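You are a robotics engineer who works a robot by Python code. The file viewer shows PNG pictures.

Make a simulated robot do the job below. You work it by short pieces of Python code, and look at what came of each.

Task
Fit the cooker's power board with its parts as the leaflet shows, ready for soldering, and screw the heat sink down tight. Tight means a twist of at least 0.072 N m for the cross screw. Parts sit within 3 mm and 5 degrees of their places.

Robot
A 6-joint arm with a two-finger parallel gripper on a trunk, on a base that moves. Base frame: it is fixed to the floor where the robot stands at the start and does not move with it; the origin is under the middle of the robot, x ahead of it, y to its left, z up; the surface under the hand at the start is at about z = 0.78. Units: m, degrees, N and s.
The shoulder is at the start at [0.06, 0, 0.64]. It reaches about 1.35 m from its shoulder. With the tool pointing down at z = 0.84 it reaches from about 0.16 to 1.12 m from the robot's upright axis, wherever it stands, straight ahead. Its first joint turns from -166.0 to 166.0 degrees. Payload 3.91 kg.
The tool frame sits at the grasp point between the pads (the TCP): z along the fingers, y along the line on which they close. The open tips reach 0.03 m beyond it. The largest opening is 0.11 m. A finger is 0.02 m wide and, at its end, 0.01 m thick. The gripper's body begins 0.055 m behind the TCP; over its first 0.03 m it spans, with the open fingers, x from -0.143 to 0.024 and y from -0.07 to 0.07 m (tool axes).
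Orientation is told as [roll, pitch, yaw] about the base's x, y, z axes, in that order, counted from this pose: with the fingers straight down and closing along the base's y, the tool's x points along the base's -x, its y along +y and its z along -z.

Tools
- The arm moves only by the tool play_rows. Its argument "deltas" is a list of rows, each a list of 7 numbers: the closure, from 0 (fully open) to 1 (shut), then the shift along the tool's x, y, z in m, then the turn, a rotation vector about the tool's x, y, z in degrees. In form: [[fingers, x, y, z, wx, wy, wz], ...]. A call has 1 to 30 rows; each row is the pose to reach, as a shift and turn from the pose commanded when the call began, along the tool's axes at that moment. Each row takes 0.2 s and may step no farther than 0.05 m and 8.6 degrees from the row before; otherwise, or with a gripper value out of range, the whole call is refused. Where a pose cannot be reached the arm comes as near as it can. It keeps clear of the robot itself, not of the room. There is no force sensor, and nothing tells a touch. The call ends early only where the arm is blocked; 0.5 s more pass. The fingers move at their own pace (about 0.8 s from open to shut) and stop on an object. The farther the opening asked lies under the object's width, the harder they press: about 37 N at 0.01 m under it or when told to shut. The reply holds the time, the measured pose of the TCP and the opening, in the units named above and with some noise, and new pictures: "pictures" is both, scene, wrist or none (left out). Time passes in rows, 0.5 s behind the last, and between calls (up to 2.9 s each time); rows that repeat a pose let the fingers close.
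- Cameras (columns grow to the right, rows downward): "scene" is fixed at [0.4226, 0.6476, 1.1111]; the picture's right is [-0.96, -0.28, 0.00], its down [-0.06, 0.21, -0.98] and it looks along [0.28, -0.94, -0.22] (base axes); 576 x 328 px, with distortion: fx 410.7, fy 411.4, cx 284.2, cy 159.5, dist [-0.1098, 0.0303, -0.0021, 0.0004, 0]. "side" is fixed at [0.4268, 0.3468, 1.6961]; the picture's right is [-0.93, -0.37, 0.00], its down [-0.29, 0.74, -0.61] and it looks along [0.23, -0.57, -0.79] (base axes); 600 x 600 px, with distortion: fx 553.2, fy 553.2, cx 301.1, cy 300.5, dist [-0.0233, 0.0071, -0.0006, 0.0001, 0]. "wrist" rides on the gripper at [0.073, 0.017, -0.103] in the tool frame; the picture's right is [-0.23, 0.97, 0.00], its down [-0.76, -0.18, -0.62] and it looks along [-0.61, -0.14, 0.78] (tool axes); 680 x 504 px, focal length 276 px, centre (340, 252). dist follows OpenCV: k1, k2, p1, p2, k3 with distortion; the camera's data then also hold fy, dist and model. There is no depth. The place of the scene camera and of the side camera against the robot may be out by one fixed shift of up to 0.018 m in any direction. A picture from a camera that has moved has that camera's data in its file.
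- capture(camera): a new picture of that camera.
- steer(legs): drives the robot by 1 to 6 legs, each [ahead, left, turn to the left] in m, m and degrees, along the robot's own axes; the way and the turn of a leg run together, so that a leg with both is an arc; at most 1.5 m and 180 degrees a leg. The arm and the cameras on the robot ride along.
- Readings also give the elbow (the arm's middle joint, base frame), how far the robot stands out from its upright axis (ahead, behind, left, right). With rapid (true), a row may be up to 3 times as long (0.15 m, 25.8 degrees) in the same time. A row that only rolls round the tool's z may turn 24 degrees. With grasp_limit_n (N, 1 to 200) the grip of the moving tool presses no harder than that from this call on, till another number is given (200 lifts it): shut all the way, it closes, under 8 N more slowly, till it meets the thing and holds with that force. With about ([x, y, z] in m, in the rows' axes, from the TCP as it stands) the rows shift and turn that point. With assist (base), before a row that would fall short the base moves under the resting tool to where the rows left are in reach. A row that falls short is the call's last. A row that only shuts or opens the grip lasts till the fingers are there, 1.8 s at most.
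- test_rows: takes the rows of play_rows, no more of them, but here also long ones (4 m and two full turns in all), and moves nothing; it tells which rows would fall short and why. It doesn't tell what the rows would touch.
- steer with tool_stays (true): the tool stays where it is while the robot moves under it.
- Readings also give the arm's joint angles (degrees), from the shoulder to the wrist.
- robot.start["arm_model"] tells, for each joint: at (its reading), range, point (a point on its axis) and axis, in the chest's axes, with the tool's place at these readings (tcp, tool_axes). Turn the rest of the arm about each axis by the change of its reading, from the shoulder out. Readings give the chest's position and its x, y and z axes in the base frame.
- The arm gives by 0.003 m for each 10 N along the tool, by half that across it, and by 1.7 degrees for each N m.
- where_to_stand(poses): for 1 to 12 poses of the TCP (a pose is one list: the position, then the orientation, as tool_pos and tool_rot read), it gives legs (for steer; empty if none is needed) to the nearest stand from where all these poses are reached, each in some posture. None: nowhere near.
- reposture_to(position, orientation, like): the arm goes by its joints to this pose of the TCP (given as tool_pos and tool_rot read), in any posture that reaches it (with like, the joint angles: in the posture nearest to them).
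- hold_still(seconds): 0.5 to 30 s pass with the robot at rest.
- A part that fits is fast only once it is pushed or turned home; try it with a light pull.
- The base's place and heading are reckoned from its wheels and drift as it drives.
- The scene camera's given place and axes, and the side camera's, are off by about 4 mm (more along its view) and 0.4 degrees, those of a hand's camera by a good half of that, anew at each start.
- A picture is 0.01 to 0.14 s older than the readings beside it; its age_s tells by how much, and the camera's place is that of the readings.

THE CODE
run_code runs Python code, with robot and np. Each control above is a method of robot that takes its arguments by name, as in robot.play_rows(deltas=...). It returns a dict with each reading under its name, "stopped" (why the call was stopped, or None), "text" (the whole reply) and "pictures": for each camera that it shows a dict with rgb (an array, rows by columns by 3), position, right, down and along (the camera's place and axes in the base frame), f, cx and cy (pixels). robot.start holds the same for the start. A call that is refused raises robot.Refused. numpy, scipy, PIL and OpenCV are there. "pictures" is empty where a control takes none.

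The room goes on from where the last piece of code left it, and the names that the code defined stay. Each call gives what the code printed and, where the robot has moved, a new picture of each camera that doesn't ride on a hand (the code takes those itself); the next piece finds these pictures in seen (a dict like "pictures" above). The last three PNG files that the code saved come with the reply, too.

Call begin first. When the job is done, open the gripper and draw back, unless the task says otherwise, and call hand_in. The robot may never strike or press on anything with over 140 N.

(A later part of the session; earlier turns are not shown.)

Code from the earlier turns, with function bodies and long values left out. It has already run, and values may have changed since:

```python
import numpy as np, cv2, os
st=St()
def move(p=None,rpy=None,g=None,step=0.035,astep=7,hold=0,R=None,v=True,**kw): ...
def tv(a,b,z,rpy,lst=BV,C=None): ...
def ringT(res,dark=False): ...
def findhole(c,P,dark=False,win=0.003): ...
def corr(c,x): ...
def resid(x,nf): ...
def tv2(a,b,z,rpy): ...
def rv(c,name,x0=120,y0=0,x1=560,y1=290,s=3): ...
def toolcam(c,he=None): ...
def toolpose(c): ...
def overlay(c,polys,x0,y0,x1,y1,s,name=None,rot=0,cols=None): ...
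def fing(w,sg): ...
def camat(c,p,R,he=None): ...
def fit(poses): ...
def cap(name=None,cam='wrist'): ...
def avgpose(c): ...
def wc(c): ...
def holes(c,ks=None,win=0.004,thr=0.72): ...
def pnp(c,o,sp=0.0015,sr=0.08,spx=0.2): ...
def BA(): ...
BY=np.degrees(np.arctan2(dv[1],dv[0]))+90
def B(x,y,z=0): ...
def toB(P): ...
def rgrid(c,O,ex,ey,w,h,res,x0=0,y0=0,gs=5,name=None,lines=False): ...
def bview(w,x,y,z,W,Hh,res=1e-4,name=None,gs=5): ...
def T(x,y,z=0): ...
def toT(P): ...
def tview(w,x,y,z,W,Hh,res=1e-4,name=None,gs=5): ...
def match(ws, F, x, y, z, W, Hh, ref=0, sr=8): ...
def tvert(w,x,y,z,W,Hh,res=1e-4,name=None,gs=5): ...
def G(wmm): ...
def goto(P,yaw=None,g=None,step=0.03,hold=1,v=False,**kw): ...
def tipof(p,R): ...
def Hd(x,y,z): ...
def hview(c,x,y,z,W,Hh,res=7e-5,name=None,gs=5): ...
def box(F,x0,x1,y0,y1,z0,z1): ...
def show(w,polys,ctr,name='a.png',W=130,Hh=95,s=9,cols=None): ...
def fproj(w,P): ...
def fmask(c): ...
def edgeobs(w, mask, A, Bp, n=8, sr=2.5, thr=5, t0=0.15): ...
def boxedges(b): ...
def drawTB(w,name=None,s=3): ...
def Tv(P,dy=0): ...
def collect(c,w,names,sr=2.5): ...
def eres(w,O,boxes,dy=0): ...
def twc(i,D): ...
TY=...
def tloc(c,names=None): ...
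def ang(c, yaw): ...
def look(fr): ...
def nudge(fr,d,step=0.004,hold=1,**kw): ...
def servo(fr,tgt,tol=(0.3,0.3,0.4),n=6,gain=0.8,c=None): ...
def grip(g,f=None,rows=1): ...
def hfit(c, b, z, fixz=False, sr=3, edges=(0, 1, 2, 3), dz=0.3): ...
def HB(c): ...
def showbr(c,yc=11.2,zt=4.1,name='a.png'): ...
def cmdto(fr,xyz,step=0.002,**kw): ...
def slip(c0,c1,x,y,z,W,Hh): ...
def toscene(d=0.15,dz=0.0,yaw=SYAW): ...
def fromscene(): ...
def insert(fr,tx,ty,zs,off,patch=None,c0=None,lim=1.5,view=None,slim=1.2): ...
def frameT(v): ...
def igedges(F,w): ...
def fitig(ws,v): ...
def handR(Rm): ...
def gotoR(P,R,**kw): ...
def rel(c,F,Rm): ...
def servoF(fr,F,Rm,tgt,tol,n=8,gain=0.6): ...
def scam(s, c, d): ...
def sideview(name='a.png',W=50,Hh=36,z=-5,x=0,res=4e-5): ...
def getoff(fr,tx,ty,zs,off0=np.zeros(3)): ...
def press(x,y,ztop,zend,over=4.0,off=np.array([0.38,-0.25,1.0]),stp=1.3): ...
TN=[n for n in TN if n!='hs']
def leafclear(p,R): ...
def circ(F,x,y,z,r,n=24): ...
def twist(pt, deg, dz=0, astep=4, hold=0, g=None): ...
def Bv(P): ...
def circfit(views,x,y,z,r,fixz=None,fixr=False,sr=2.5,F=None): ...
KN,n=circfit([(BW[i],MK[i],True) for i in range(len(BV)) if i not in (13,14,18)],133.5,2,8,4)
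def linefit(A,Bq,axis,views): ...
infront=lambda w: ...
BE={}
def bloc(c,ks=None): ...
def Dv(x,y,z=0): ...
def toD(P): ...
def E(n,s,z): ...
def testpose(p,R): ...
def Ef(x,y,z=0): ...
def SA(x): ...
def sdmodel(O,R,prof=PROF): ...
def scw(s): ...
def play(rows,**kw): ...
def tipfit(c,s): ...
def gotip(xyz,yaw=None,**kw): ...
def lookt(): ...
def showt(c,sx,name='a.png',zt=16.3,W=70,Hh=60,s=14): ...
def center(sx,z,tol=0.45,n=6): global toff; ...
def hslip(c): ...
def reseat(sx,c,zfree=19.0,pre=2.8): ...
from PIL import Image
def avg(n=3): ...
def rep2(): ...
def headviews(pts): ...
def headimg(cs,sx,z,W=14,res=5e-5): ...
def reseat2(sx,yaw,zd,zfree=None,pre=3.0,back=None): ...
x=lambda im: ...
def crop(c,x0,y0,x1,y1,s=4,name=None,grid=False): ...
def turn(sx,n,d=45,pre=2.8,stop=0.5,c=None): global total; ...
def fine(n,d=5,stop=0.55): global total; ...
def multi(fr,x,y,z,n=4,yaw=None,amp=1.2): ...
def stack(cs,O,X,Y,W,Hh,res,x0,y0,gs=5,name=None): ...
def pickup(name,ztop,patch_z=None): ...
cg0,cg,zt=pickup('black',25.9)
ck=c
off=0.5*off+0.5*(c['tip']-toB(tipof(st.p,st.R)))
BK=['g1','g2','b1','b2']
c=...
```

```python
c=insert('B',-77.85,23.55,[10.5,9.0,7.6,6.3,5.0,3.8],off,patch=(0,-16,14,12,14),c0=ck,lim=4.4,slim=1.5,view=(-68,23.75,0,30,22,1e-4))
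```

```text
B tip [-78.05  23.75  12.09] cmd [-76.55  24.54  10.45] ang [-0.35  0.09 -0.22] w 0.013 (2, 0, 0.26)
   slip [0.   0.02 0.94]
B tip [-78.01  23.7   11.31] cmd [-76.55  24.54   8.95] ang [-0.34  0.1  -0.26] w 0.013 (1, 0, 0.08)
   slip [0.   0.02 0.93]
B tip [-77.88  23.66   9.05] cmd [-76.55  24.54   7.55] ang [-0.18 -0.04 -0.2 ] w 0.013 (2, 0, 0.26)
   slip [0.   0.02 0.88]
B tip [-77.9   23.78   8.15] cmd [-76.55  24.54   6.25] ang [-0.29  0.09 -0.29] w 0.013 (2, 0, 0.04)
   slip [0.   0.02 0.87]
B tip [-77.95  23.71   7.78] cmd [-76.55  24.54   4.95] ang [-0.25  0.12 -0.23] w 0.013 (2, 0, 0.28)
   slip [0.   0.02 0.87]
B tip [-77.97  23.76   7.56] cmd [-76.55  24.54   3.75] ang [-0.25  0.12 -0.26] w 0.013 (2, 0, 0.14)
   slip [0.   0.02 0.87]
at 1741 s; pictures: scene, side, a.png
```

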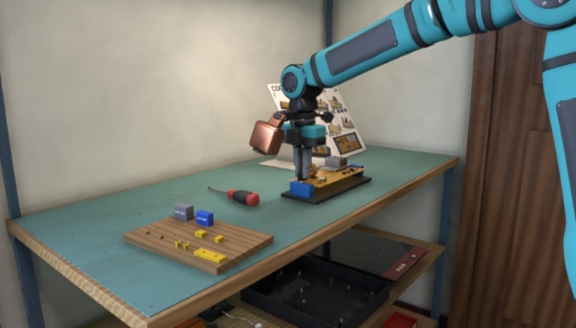

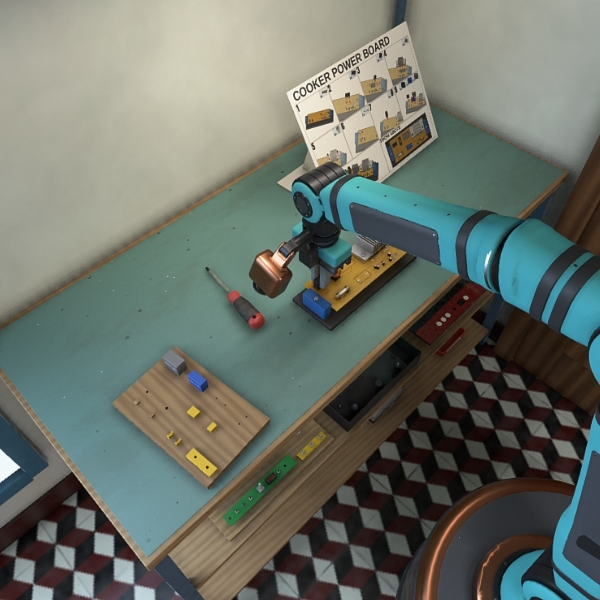

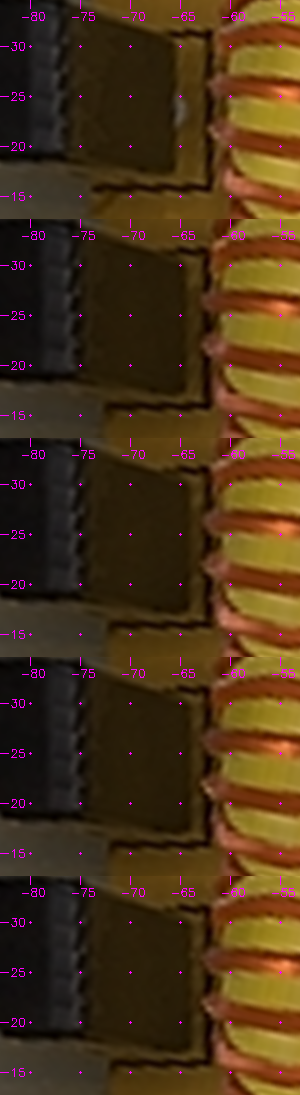

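```python
c=insert('B',-77.85,23.55,[2.7],off,lim=9)
cmdto('B',np.array([-77.85,23.55,7.2])-off)
move(g=G(23),hold=3); nudge('B',[0,0,12],step=0.004); nudge('B',[0,0,30],step=0.008); c=look('B')
bview(c['wc'],-72,23.75,0,60,44,7e-5,'b.png')
goto(B(-77.85,23.55,110),step=0.03)
def approach(x,y,ztop,w,zg):
    goto(T(x,y,110),TY+90,g=G(w+14),step=0.035)
    goto(T(x,y,ztop+26),step=0.015); c=look('T')
    off,c=getoff('T',x,y,[ztop+20,ztop+15,ztop+10],off0=c['tip']-toT(tipof(st.p,st.R)))
    for z in (ztop,zg+5): cmdto('T',np.array([x,y,z])-off,step=0.004); c=look('T')
    c=servo('T',[x,y-0.2,zg],tol=(0.4,0.4,0.7),n=5)
    a=tview(c['wc'],x,y,ztop,60,54,9e-5); b=hview(c,0,0,ztop-c['tip'][2],60,54,9e-5)
    Image.fromarray(np.hstack([a,b])).save('a.png'); return c
c=approach(-91.7,47.4,33.0,21.7,16)
```

```text
B tip [-77.94  23.75   7.77] cmd [-76.55  24.54   2.65] ang [-0.25  0.12 -0.23] w 0.013 (2, 0, 0.36)
t 1744.3 pos [0.6552, -0.3313, 0.8576] rot [0.0, 0.4, 66.3] w 0.023 err mm [0.4 0.1 1. ] deg [-0.37  0.16 -0.38] j [29.0, 9.9, 0.0, 100.8, -0.3, 69.1, -95.3]
B tip [-76.71  23.21  49.38] cmd [-76.55  24.54  49.15] ang [-0.24  0.04 -0.28] w 0.023 (2, 0, 0.1)
T tip [-90.83  46.95  58.94] cmd [-91.7  47.4  59. ] ang [-0.1  -0.08 -0.33] w 0.0361 (50, 0.22)
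T tip [-92.36  47.73  53.92] cmd [-92.57  47.85  53.06] ang [-0.07 -0.08 -0.26] w 0.0361 (48, 0.18)
T tip [-91.61  47.41  48.22] cmd [-91.92  47.52  47.14] ang [-0.06 -0.19 -0.25] w 0.0361 (45, 0.22)
T tip [-91.9   48.49  43.38] cmd [-91.96  47.52  42.03] ang [-0.05 -0.26 -0.28] w 0.0361 (47, 0.14)
off [0.1936 0.2479 1.0987]
T tip [-91.97  46.63  33.35] cmd [-91.89  47.15  31.9 ] ang [-0.01 -0.35 -0.25] w 0.0361 (45, 0.18)
T tip [-92.35  46.9   21.36] cmd [-91.89  47.15  19.9 ] ang [-0.17 -0.02 -0.15] w 0.0361 (48, 0.2)
T tip [-92.34  46.93  21.36] cmd [-91.89  47.15  19.9 ] ang [-0.16 -0.01 -0.16] w 0.0361 (48, 0.19)
T tip [-92.41  47.86  14.99] cmd [-91.38  47.37  14.54] ang [-0.15 -0.03 -0.12] w 0.0361 (48, 0.23)
T tip [-91.38  47.31  15.23] cmd [-90.81  46.84  15.34] ang [-0.17 -0.01 -0.14] w 0.0361 (45, 0.2)
T tip [-90.91  47.05  16.91] cmd [-91.06  46.76  15.96] ang [-0.17 -0.02 -0.14] w 0.0361 (48, 0.19)
T tip [-91.9   47.03  15.51] cmd [-91.69  46.88  15.24] ang [-0.2  -0.04 -0.14] w 0.0361 (45, 0.17)
at 1767 s; pictures: scene, side, b.png, a.png
```

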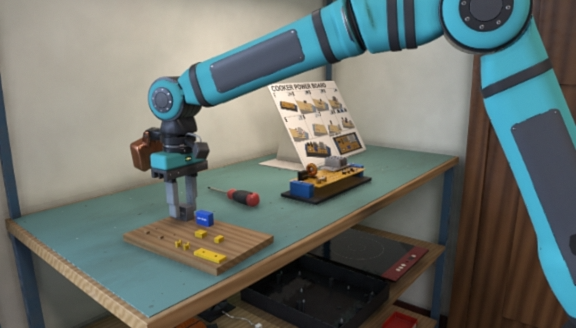

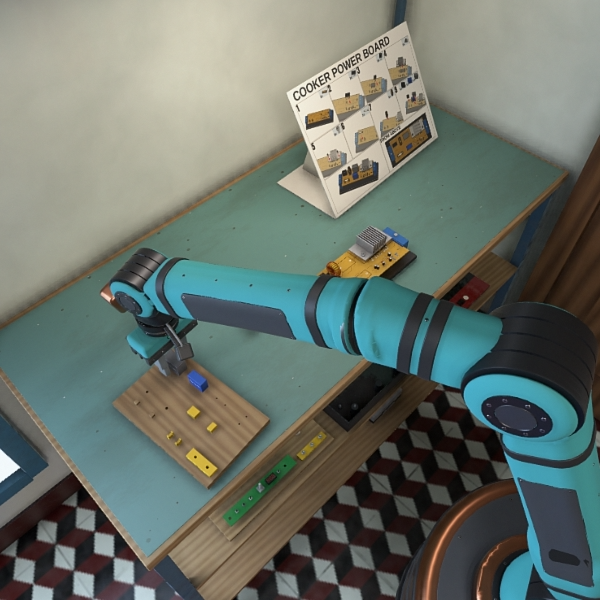

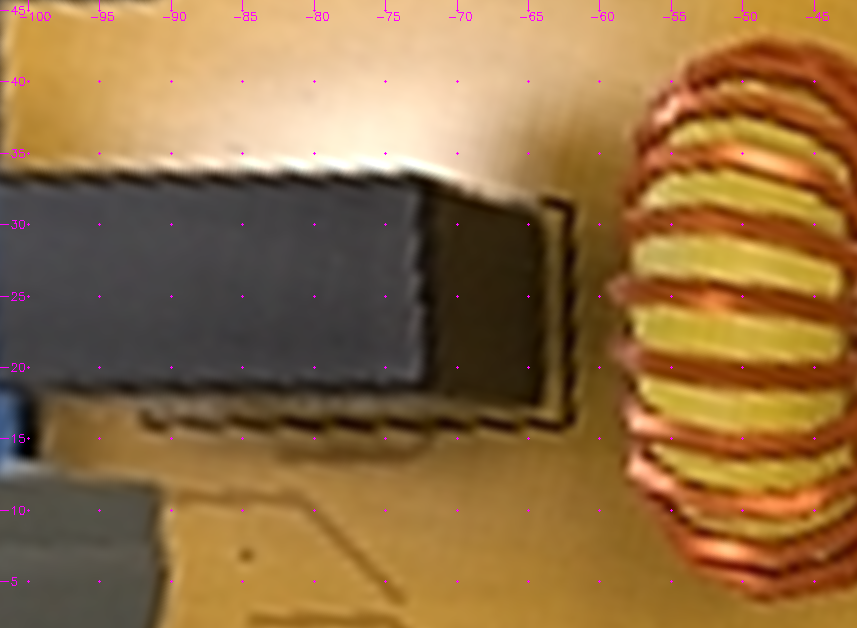

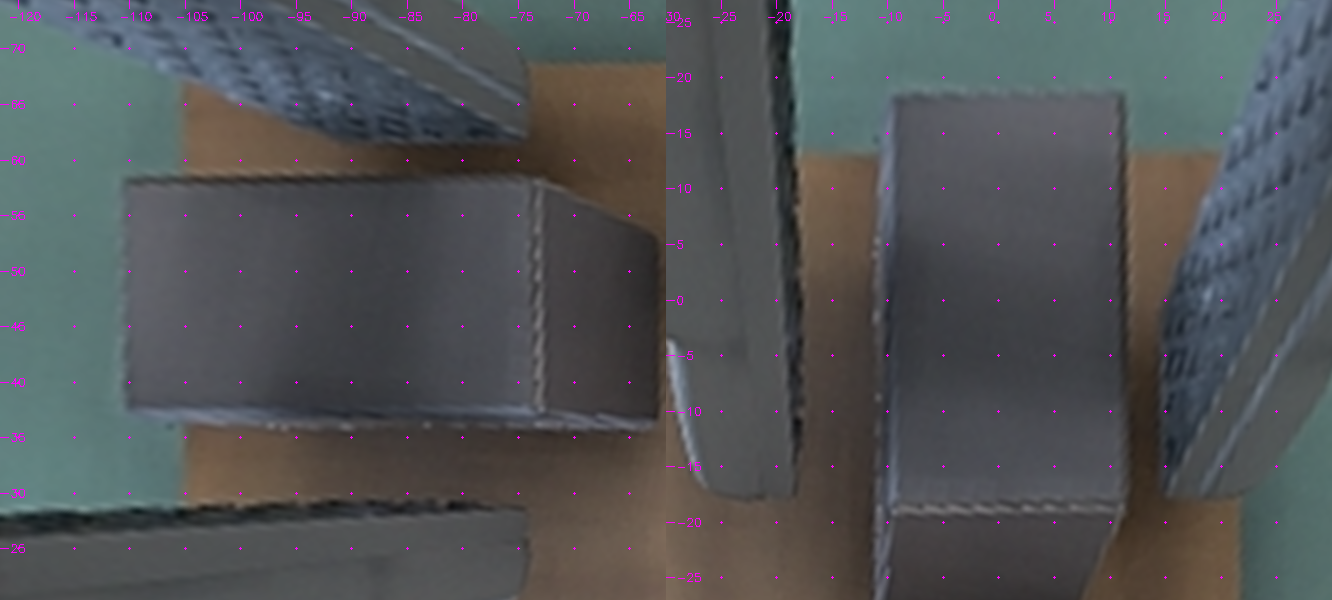

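```python
cg0,cg,zt=pickup('grey',33.0); print(zt)
toscene(0.15,-0.006)
sideview('a.png',W=56,Hh=44,z=-4,res=5.5e-5);
```

```text
width 0.0213
width 0.0212
T tip [-92.39  47.24  15.69] cmd [-91.69  46.88  15.24] ang [-0.3   0.12 -0.18] w 0.0212 (40, 0.18)
T tip [-92.04  47.82  16.11] cmd [-91.69  46.88  17.24] ang [-0.15  0.86 -0.25] w 0.0212 (30, 0.16)
T tip [-91.89  47.57  18.82] cmd [-91.69  46.88  20.24] ang [-0.24  0.78 -0.26] w 0.0212 (30, 0.14)
T tip [-91.16  46.83  24.67] cmd [-91.69  46.88  24.24] ang [-0.2  -0.04 -0.29] w 0.0212 (28, 0.08)
T tip [-91.87  46.58  31.18] cmd [-91.69  46.88  30.24] ang [-0.19 -0.06 -0.3 ] w 0.0212 (28, 0.08)
T tip [-90.91  47.08  61.83] cmd [-91.69  46.88  60.24] ang [-0.16 -0.04 -0.29] w 0.0212 (30, 0.07)
17.31414146082108
at 1787 s; pictures: scene, side, b.png, a.png
```

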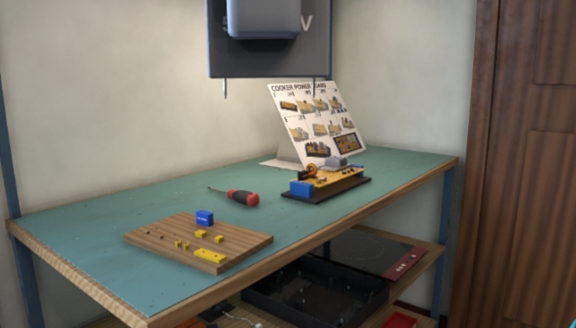

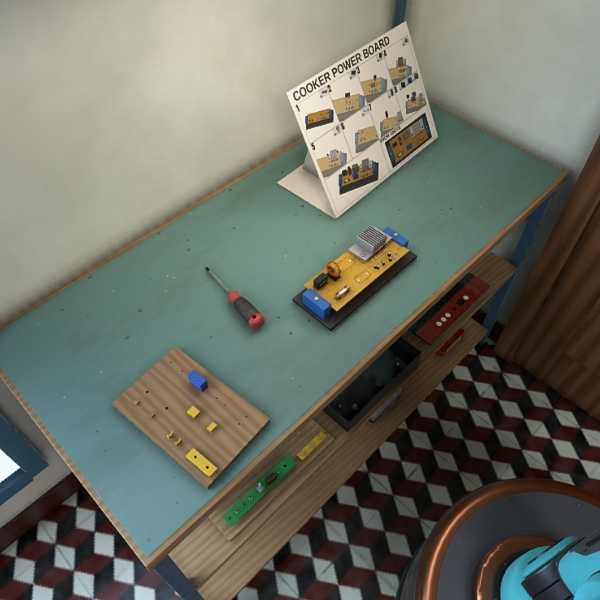

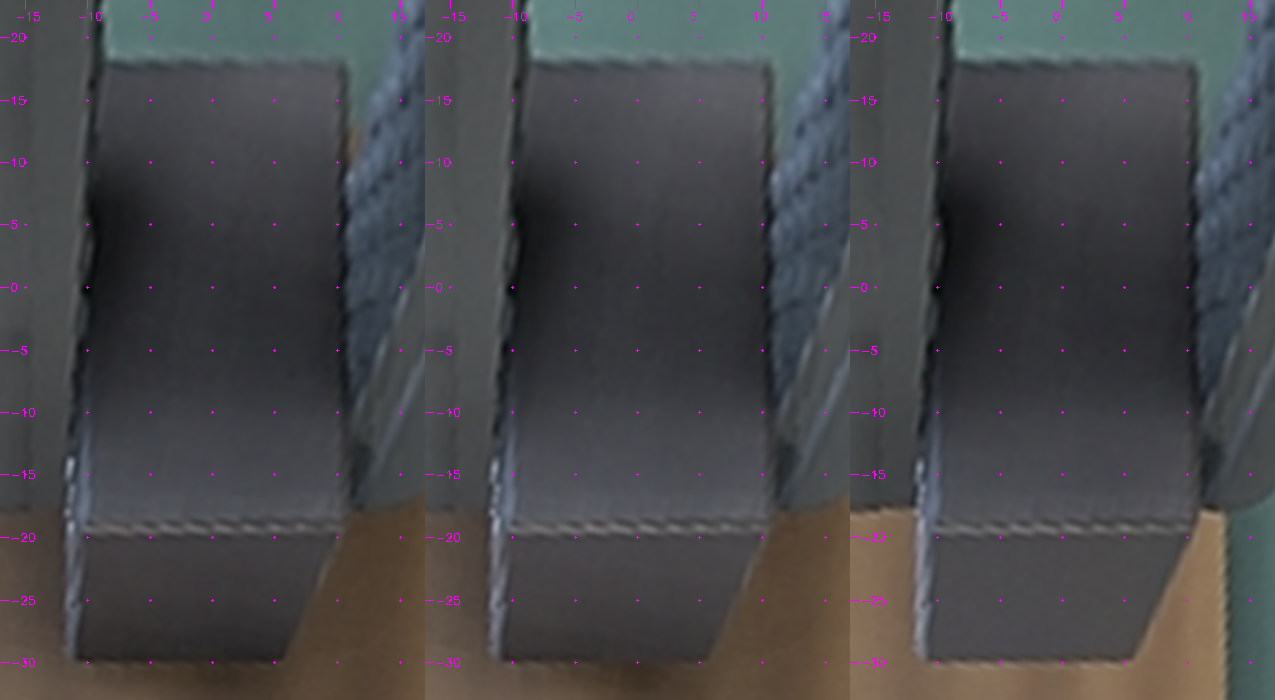

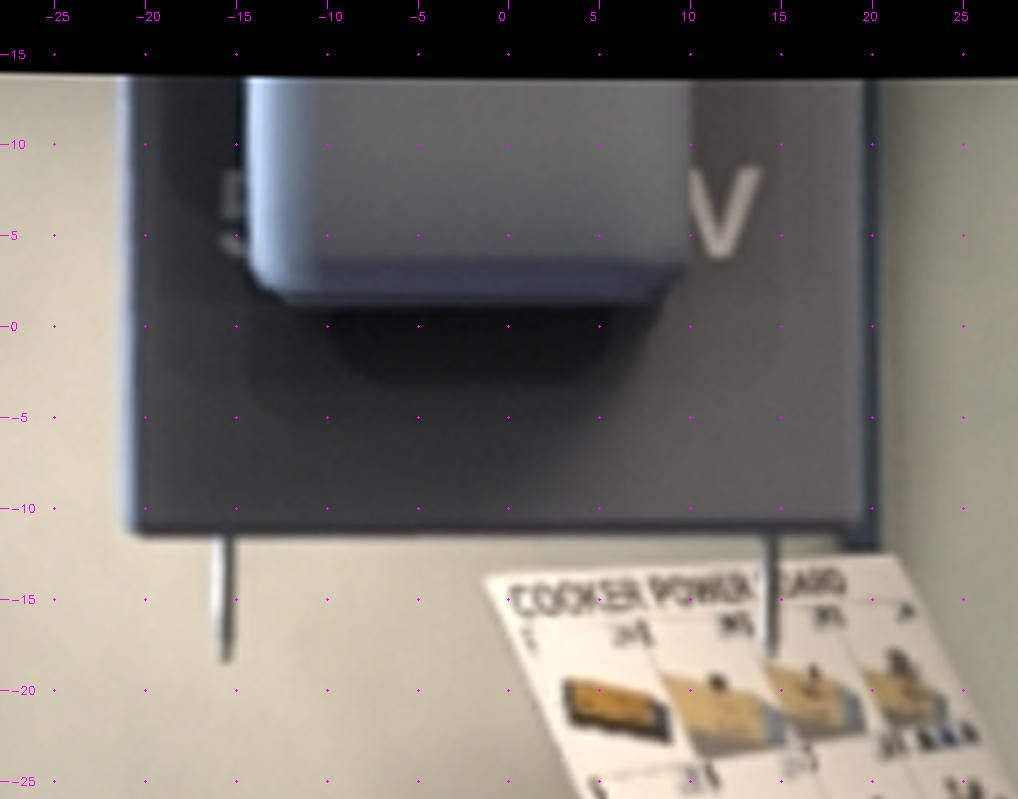

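```python
fromscene()
goto(B(-1.96,25.6,120),BY+90,step=0.035)
goto(B(-1.96,25.6,58),step=0.012)
BK=['g1','g2','b1','b2','t1','t2','t3','r1','r2','r3','r4']
c=look('B'); 
off,c=getoff('B',-1.96,25.6,[46,38,31,26],off0=c['tip']-toB(tipof(st.p,st.R)))
bview(c['wc'],5,25.74,0,70,44,6e-5,'a.png'); Image.fromarray(c['rgb']).resize((1360,1008),Image.LANCZOS).save('b.png'); print(holes(c,BK).keys())
```

```text
B tip [-3.55 24.69 58.64] cmd [-1.96 25.6  58.  ] ang [ 0.04  0.11 -0.16] w 0.0212 (7, 0, 0.2)
B tip [-1.31 24.83 46.64] cmd [-0.37 26.51 45.36] ang [ 0.03  0.1  -0.13] w 0.0212 (7, 0, 0.41)
B tip [-2.45 26.28 37.38] cmd [-1.01 27.29 36.72] ang [ 0.02  0.11 -0.16] w 0.0212 (7, 0, 0.22)
B tip [-2.92 25.85 30.44] cmd [-0.77 26.94 30.03] ang [ 0.02  0.14 -0.12] w 0.0212 (7, 0, 0.46)
B tip [-2.27 25.27 25.59] cmd [-0.45 26.86 25.22] ang [ 0.03  0.11 -0.12] w 0.0212 (7, 0, 0.3)
off [-1.589  -1.3456  0.6783]
dict_keys(['g2', 'b1', 'b2', 'r1', 'r2', 'r3', 'r4'])
at 1805 s; pictures: scene, side, a.png, b.png
```

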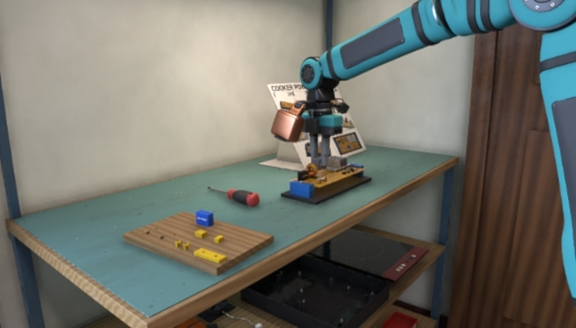

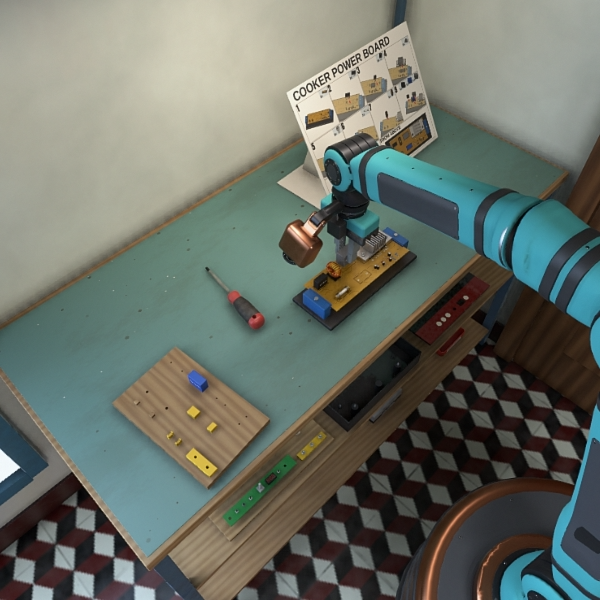

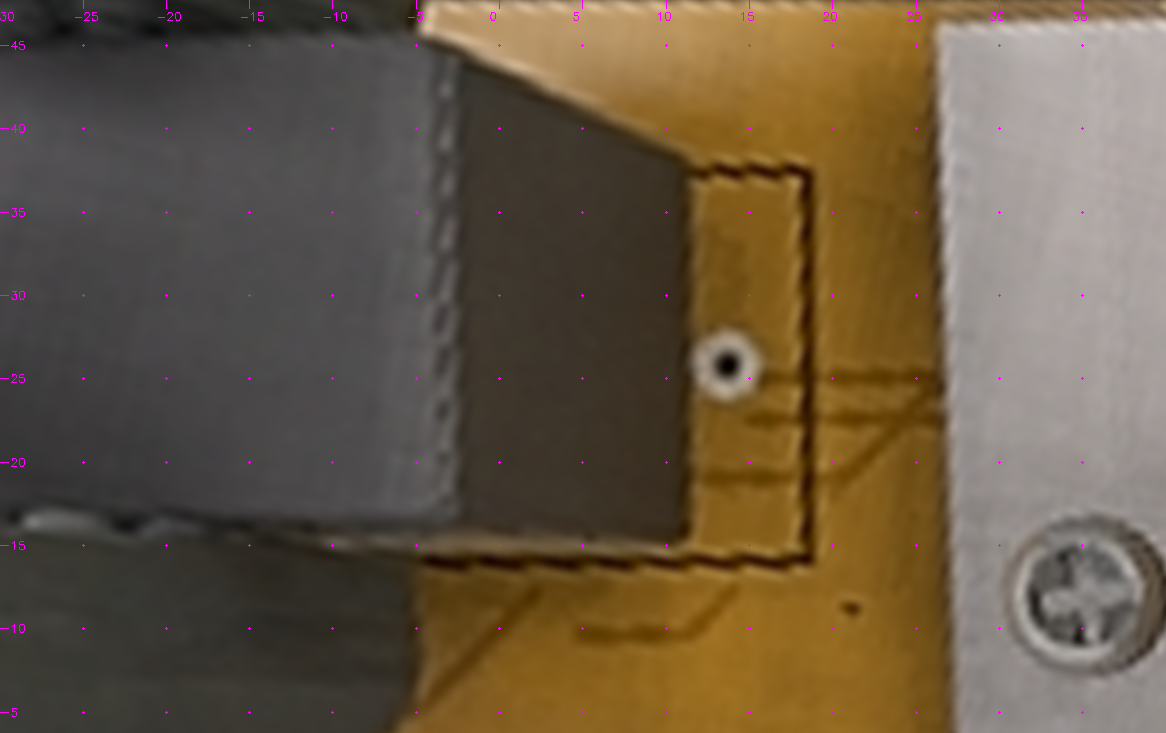

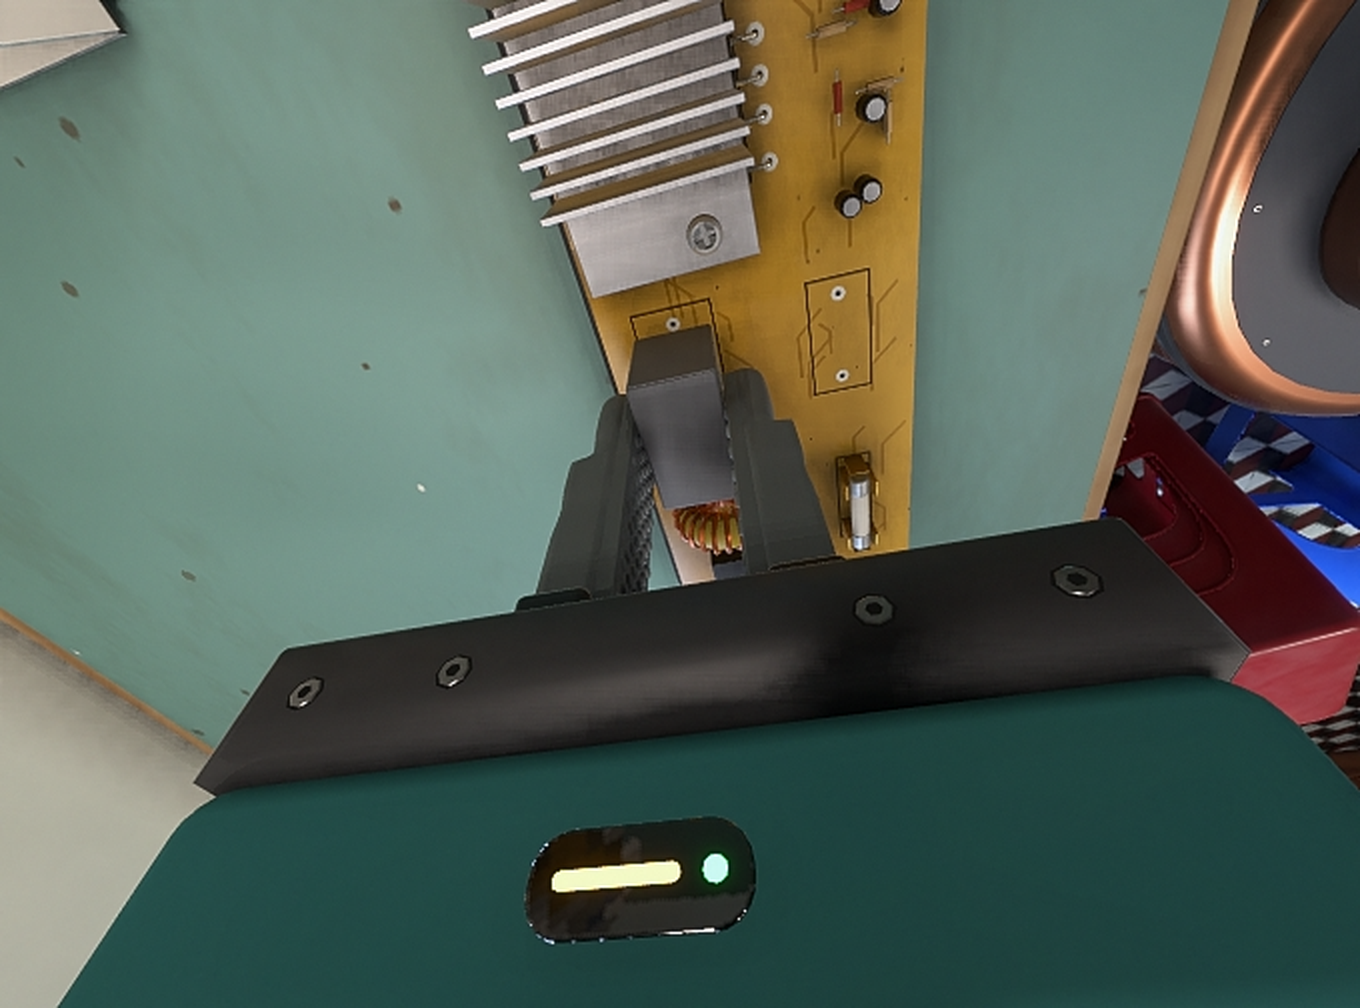

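```python
ck=c; BK=['b1','b2','r1','r2','r3','r4']
c=servo('B',[-1.96,25.6,21],tol=(0.3,0.3,0.7),n=6); off=0.5*off+0.5*(c['tip']-toB(tipof(st.p,st.R))); print(off)
c=insert('B',-1.96,25.6,[18.6,17.1,15.6],off,patch=(0,-20,17,20,14),c0=ck,lim=2.2,slim=0.8,view=(12,25.74,0,30,30,9e-5))
```

```text
B tip [-2.26 25.33 25.82] cmd [-0.45 26.86 25.22] ang [ 0.02  0.1  -0.13] w 0.0212 (6, 0, 0.39)
B tip [-1.18 25.63 21.3 ] cmd [-0.2  27.08 20.4 ] ang [ 0.05  0.09 -0.12] w 0.0212 (6, 0, 0.3)
B tip [-2.37 26.07 20.85] cmd [-0.83 27.06 20.16] ang [ 0.01  0.08 -0.17] w 0.0212 (6, 0, 0.33)
B tip [-2.04 25.79 21.33] cmd [-0.5  26.68 20.27] ang [ 0.02  0.09 -0.15] w 0.0212 (6, 0, 0.35)
[-1.5636 -1.115   0.8678]
B tip [-1.62 25.78 18.34] cmd [-0.4  26.72 17.73] ang [ 0.03  0.01 -0.13] w 0.0212 (6, 0, 0.41)
   slip [0.05 0.02 0.92]
B tip [-1.71 25.71 17.56] cmd [-0.4  26.72 16.23] ang [ 0.02 -0.08 -0.12] w 0.0212 (6, 0, 0.24)
   slip [0.05 0.02 0.92]
B tip [-1.6  25.74 16.41] cmd [-0.4  26.72 14.73] ang [ 0.08 -0.01 -0.1 ] w 0.0212 (6, 0, 0.55)
   slip [0.05 0.02 0.9 ]
at 1812 s; pictures: scene, side, a.png
```

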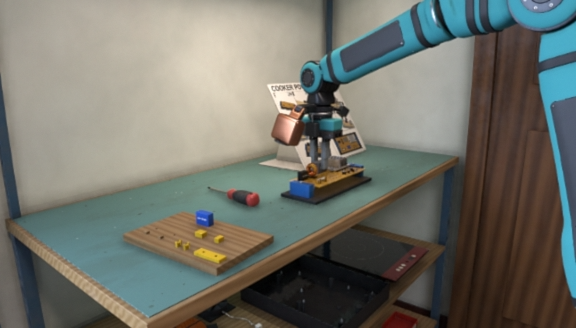

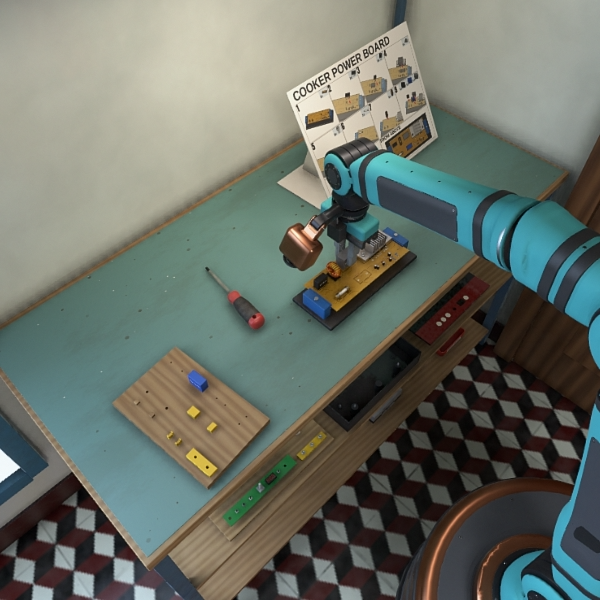

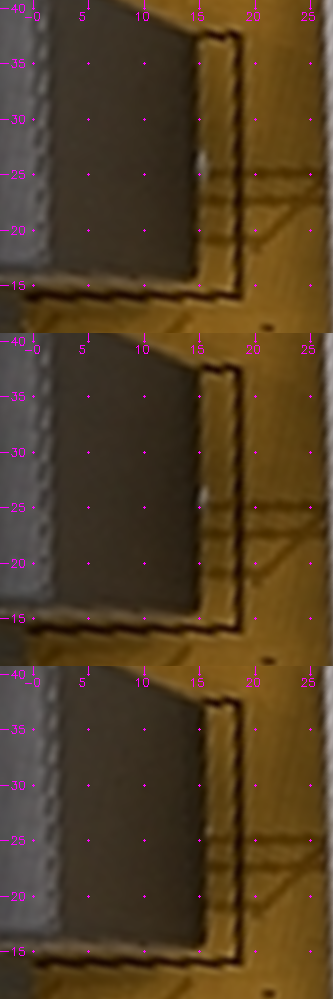

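```python
c=insert('B',-1.96,25.6,[14.1,12.6,11.2,9.9,8.6,7.4],off,patch=(0,-20,17,20,14),c0=ck,lim=4.6,slim=1.5,view=(12,25.74,0,30,26,1.1e-4))
```

```text
B tip [-1.44 25.79 15.85] cmd [-0.4  26.72 13.23] ang [ 0.07 -0.01 -0.16] w 0.0212 (6, 0, 0.21)
   slip [0.05 0.02 0.89]
B tip [-1.41 25.8  14.89] cmd [-0.4  26.72 11.73] ang [ 0.09  0.03 -0.12] w 0.0212 (6, 0, 0.34)
   slip [0.05 0.02 0.89]
B tip [-1.58 25.72 12.23] cmd [-0.4  26.72 10.33] ang [ 0.03 -0.08 -0.12] w 0.0212 (6, 0, 0.37)
   slip [0.05 0.02 0.87]
B tip [-1.51 25.78 11.89] cmd [-0.4  26.72  9.03] ang [ 0.09  0.02 -0.14] w 0.0212 (6, 0, 0.5)
   slip [0.05 0.02 0.87]
B tip [-1.55 25.69 11.61] cmd [-0.4  26.72  7.73] ang [-0.11 -0.1  -0.09] w 0.0212 (6, 0, 0.35)
   slip [0.05 0.02 0.87]
B tip [-1.58 25.72 11.49] cmd [-0.4  26.72  6.53] ang [-0.07 -0.07 -0.11] w 0.0212 (6, 0, 0.26)
   slip [0.05 0.02 0.87]
at 1819 s; pictures: scene, side, a.png
```

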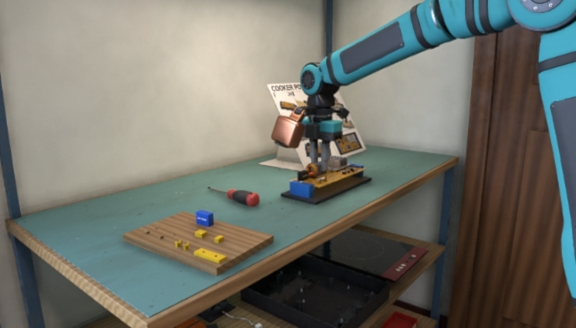

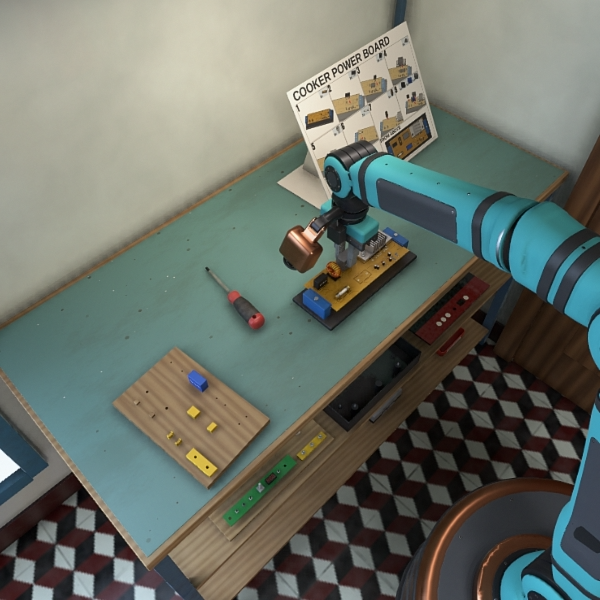

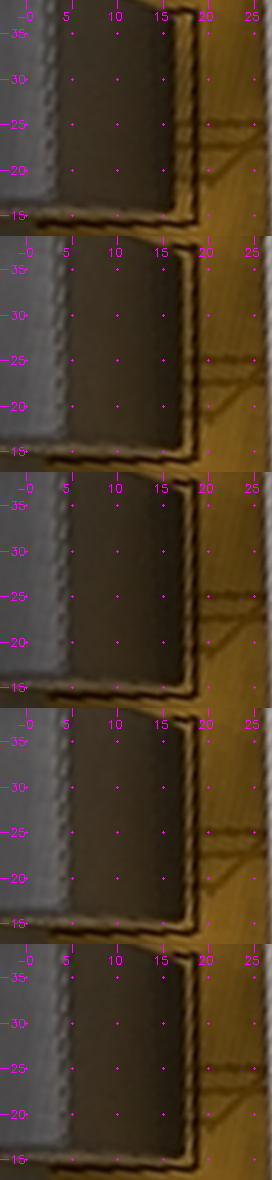

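```python
cmdto('B',np.array([-1.7,25.7,11.0])-off)
move(g=G(31),hold=3); nudge('B',[0,0,12],step=0.004); nudge('B',[0,0,30],step=0.008); c=look('B')
bview(c['wc'],0,25.74,0,70,44,7e-5,'b.png')
goto(B(-1.96,25.6,120),step=0.03)
c=approach(-31.5,47.4,28.9,15.7,14)
```

```text
t 1820.4 pos [0.6259, -0.4023, 0.8613] rot [0.0, 0.1, 66.4] w 0.0312 err mm [-0.8  0.2  1.7] deg [-0.09  0.04 -0.28] j [35.4, 11.1, 0.0, 98.8, 0.0, 69.9, -101.9]
B tip [-1.51 25.45 53.5 ] cmd [-0.14 26.82 52.13] ang [-0.06  0.01 -0.13] w 0.0312 (6, 0, 0.26)
T tip [-30.73  46.88  55.5 ] cmd [-31.5  47.4  54.9] ang [ 0.   -0.32 -0.19] w 0.0298 (34, 0.13)
T tip [-32.    47.63  49.58] cmd [-32.27  47.92  48.3 ] ang [-0.01 -0.27 -0.19] w 0.0298 (34, 0.13)
T tip [-31.92  47.6   42.53] cmd [-31.77  47.69  42.62] ang [-0.08 -0.25 -0.14] w 0.0298 (28, 0.16)
T tip [-31.93  47.19  37.68] cmd [-31.56  47.59  38.3 ] ang [-0.09 -0.25 -0.15] w 0.0298 (27, 0.12)
off [-0.0893 -0.2614  0.1944]
T tip [-31.81  47.13  29.07] cmd [-31.41  47.66  28.71] ang [-0.05 -0.23 -0.16] w 0.0298 (28, 0.18)
T tip [-31.61  48.1   18.36] cmd [-31.41  47.66  18.81] ang [-0.12 -0.24 -0.12] w 0.0298 (27, 0.21)
T tip [-31.62  48.09  18.43] cmd [-31.41  47.66  18.81] ang [-0.11 -0.24 -0.12] w 0.0298 (27, 0.2)
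T tip [-32.71  46.64  13.54] cmd [-31.31  46.95  14.38] ang [-0.23  0.28 -0.09] w 0.0298 (27, 0.14)
T tip [-32.    47.69  14.06] cmd [-30.35  47.4   14.75] ang [-0.24  0.33 -0.12] w 0.0298 (27, 0.13)
T tip [-31.31  47.31  14.  ] cmd [-29.95  47.01  14.7 ] ang [-0.21  0.21 -0.13] w 0.0298 (27, 0.12)
at 1842 s; pictures: scene, side, b.png, a.png
```

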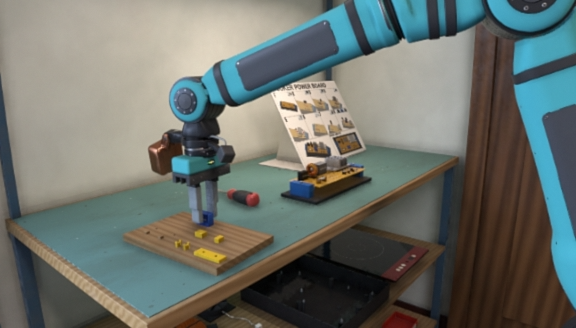

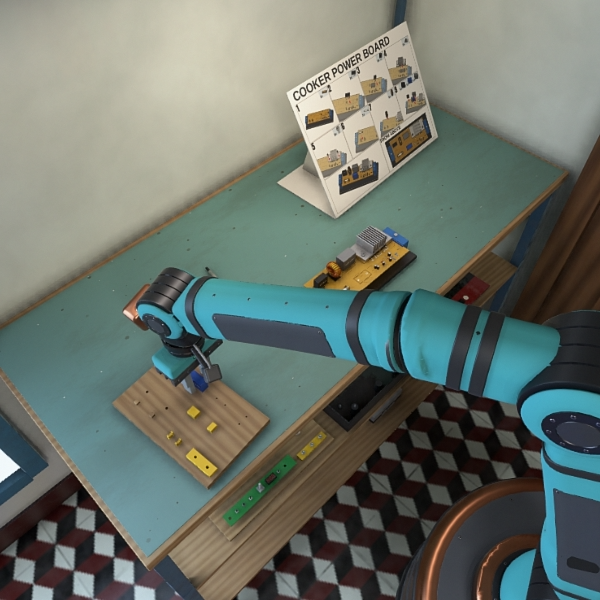

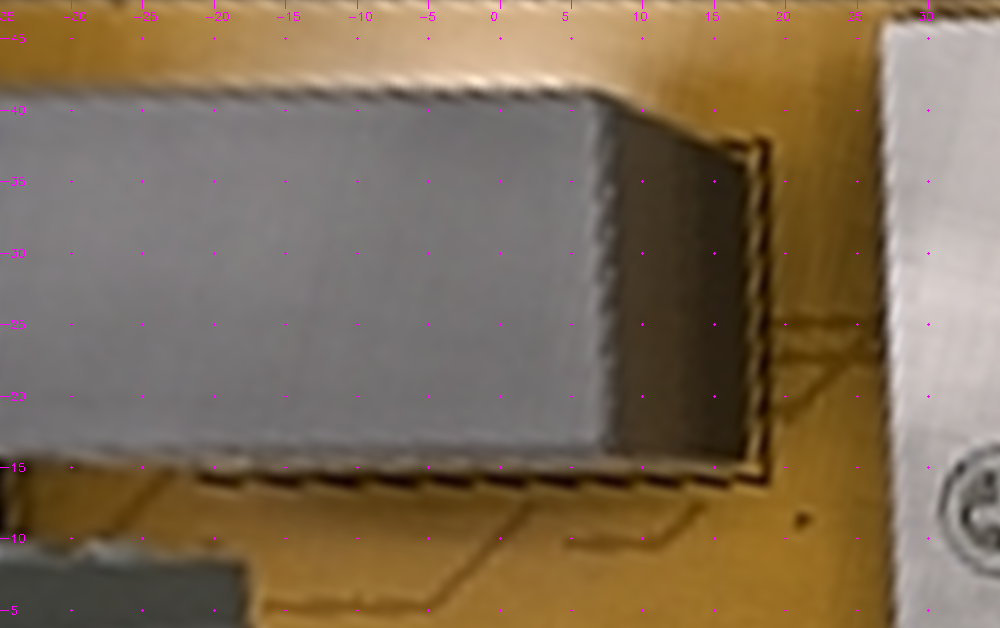

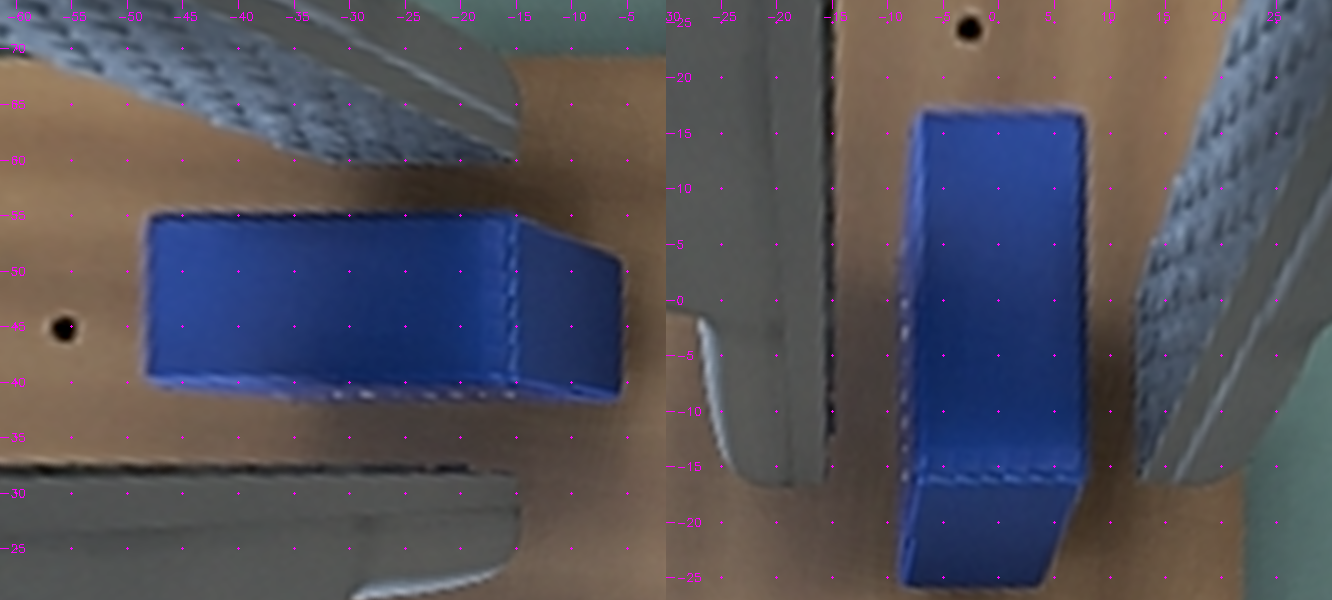

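```python
cg0,cg,zt=pickup('blue',28.9); print(zt)
toscene(0.15,-0.006)
sideview('a.png',W=56,Hh=44,z=-4,res=5.5e-5);
```

```text
width 0.0152
width 0.0152
T tip [-31.83  45.46  13.27] cmd [-29.95  47.01  14.7 ] ang [-0.1  -0.11 -0.21] w 0.0152 (16, 0.12)
T tip [-29.83  46.63  17.04] cmd [-29.95  47.01  16.7 ] ang [-0.08 -0.14 -0.2 ] w 0.0152 (10, 0.1)
T tip [-29.89  47.03  20.21] cmd [-29.95  47.01  19.7 ] ang [-0.1  -0.17 -0.17] w 0.0152 (10, 0.06)
T tip [-30.06  47.37  24.31] cmd [-29.95  47.01  23.7 ] ang [-0.07 -0.15 -0.2 ] w 0.0152 (10, 0.08)
T tip [-30.01  46.11  30.71] cmd [-29.95  47.01  29.7 ] ang [-0.05 -0.15 -0.21] w 0.0152 (10, 0.04)
T tip [-30.6   47.04  59.99] cmd [-29.95  47.01  59.7 ] ang [-0.06 -0.16 -0.18] w 0.0152 (16, 0.06)
15.629303613972262
at 1863 s; pictures: scene, side, b.png, a.png
```

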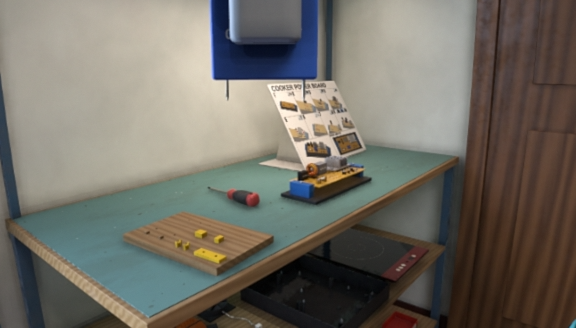

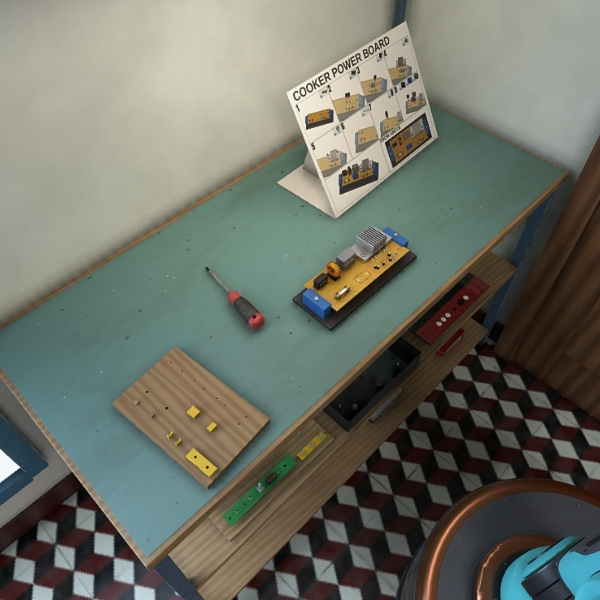

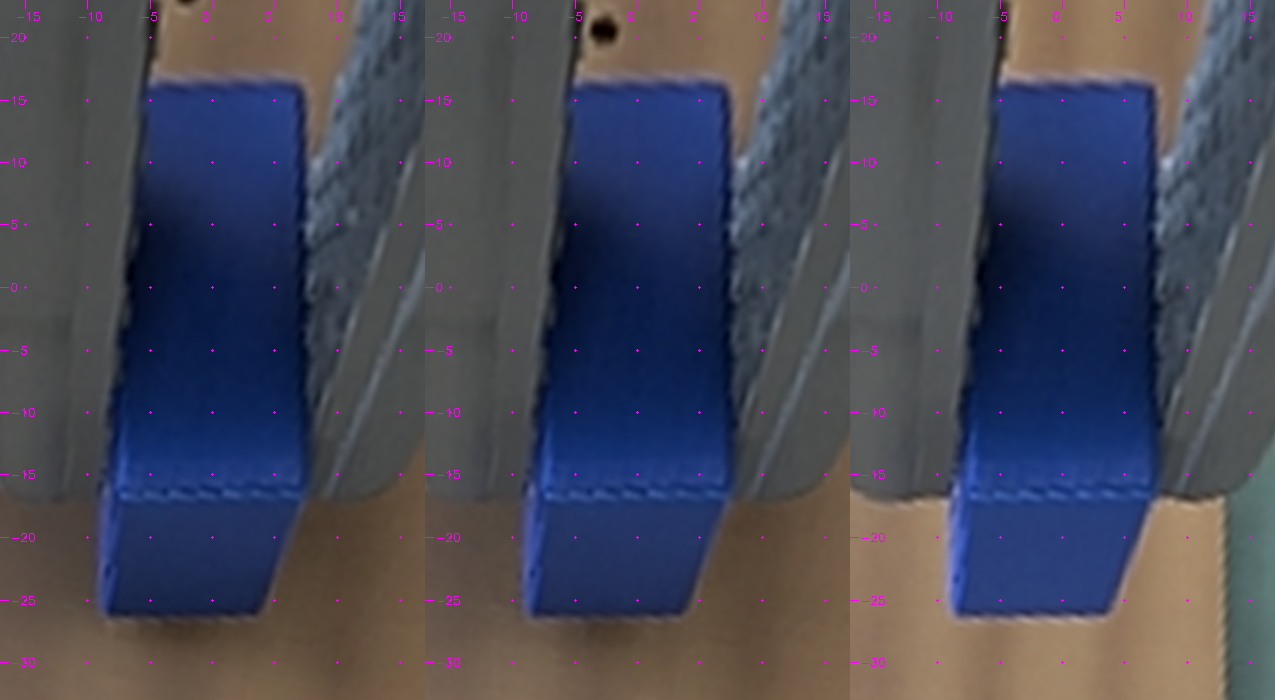

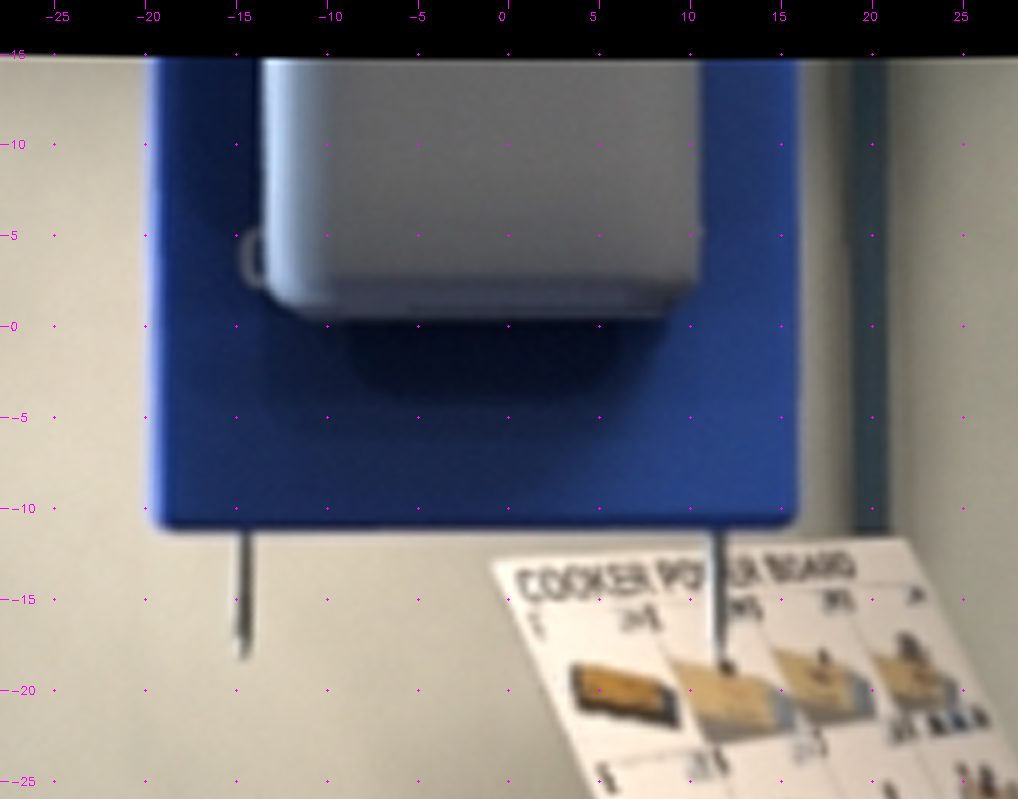

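```python
fromscene()
goto(B(-0.45,-22.3,120),BY+90,step=0.035)
goto(B(-0.45,-22.3,58),step=0.012)
BK=['b1','b2','t1','t2','t3','r1','r2','r3','r4']
c=look('B'); 
off,c=getoff('B',-0.45,-22.3,[46,38,31,26],off0=c['tip']-toB(tipof(st.p,st.R)))
bview(c['wc'],5,-22.15,0,70,44,6e-5,'a.png'); Image.fromarray(c['rgb']).resize((1360,1008),Image.LANCZOS).save('b.png'); print(holes(c,BK).keys())
```

```text
B tip [ -1.53 -22.99  59.49] cmd [ -0.45 -22.3   58.  ] ang [-0.04 -0.12 -0.08] w 0.0152 (2, 0, 0.23)
B tip [ -0.8  -21.74  45.16] cmd [  0.63 -21.61  44.51] ang [-0.05 -0.13 -0.08] w 0.0152 (1, 0, 0.08)
B tip [  0.41 -22.79  37.55] cmd [  0.98 -22.17  37.35] ang [-0.05 -0.15 -0.07] w 0.0152 (1, 0, 0.07)
B tip [ -0.28 -23.01  31.17] cmd [  0.55 -21.92  30.58] ang [-0.06 -0.13 -0.05] w 0.0152 (1, 0, 0.07)
B tip [ -0.3  -22.13  27.  ] cmd [  0.5  -21.69  25.53] ang [-0.08 -0.1  -0.09] w 0.0152 (1, 0, 0.07)
off [-0.9095 -0.5719  0.7238]
dict_keys(['b2'])
at 1880 s; pictures: scene, side, a.png, b.png
```

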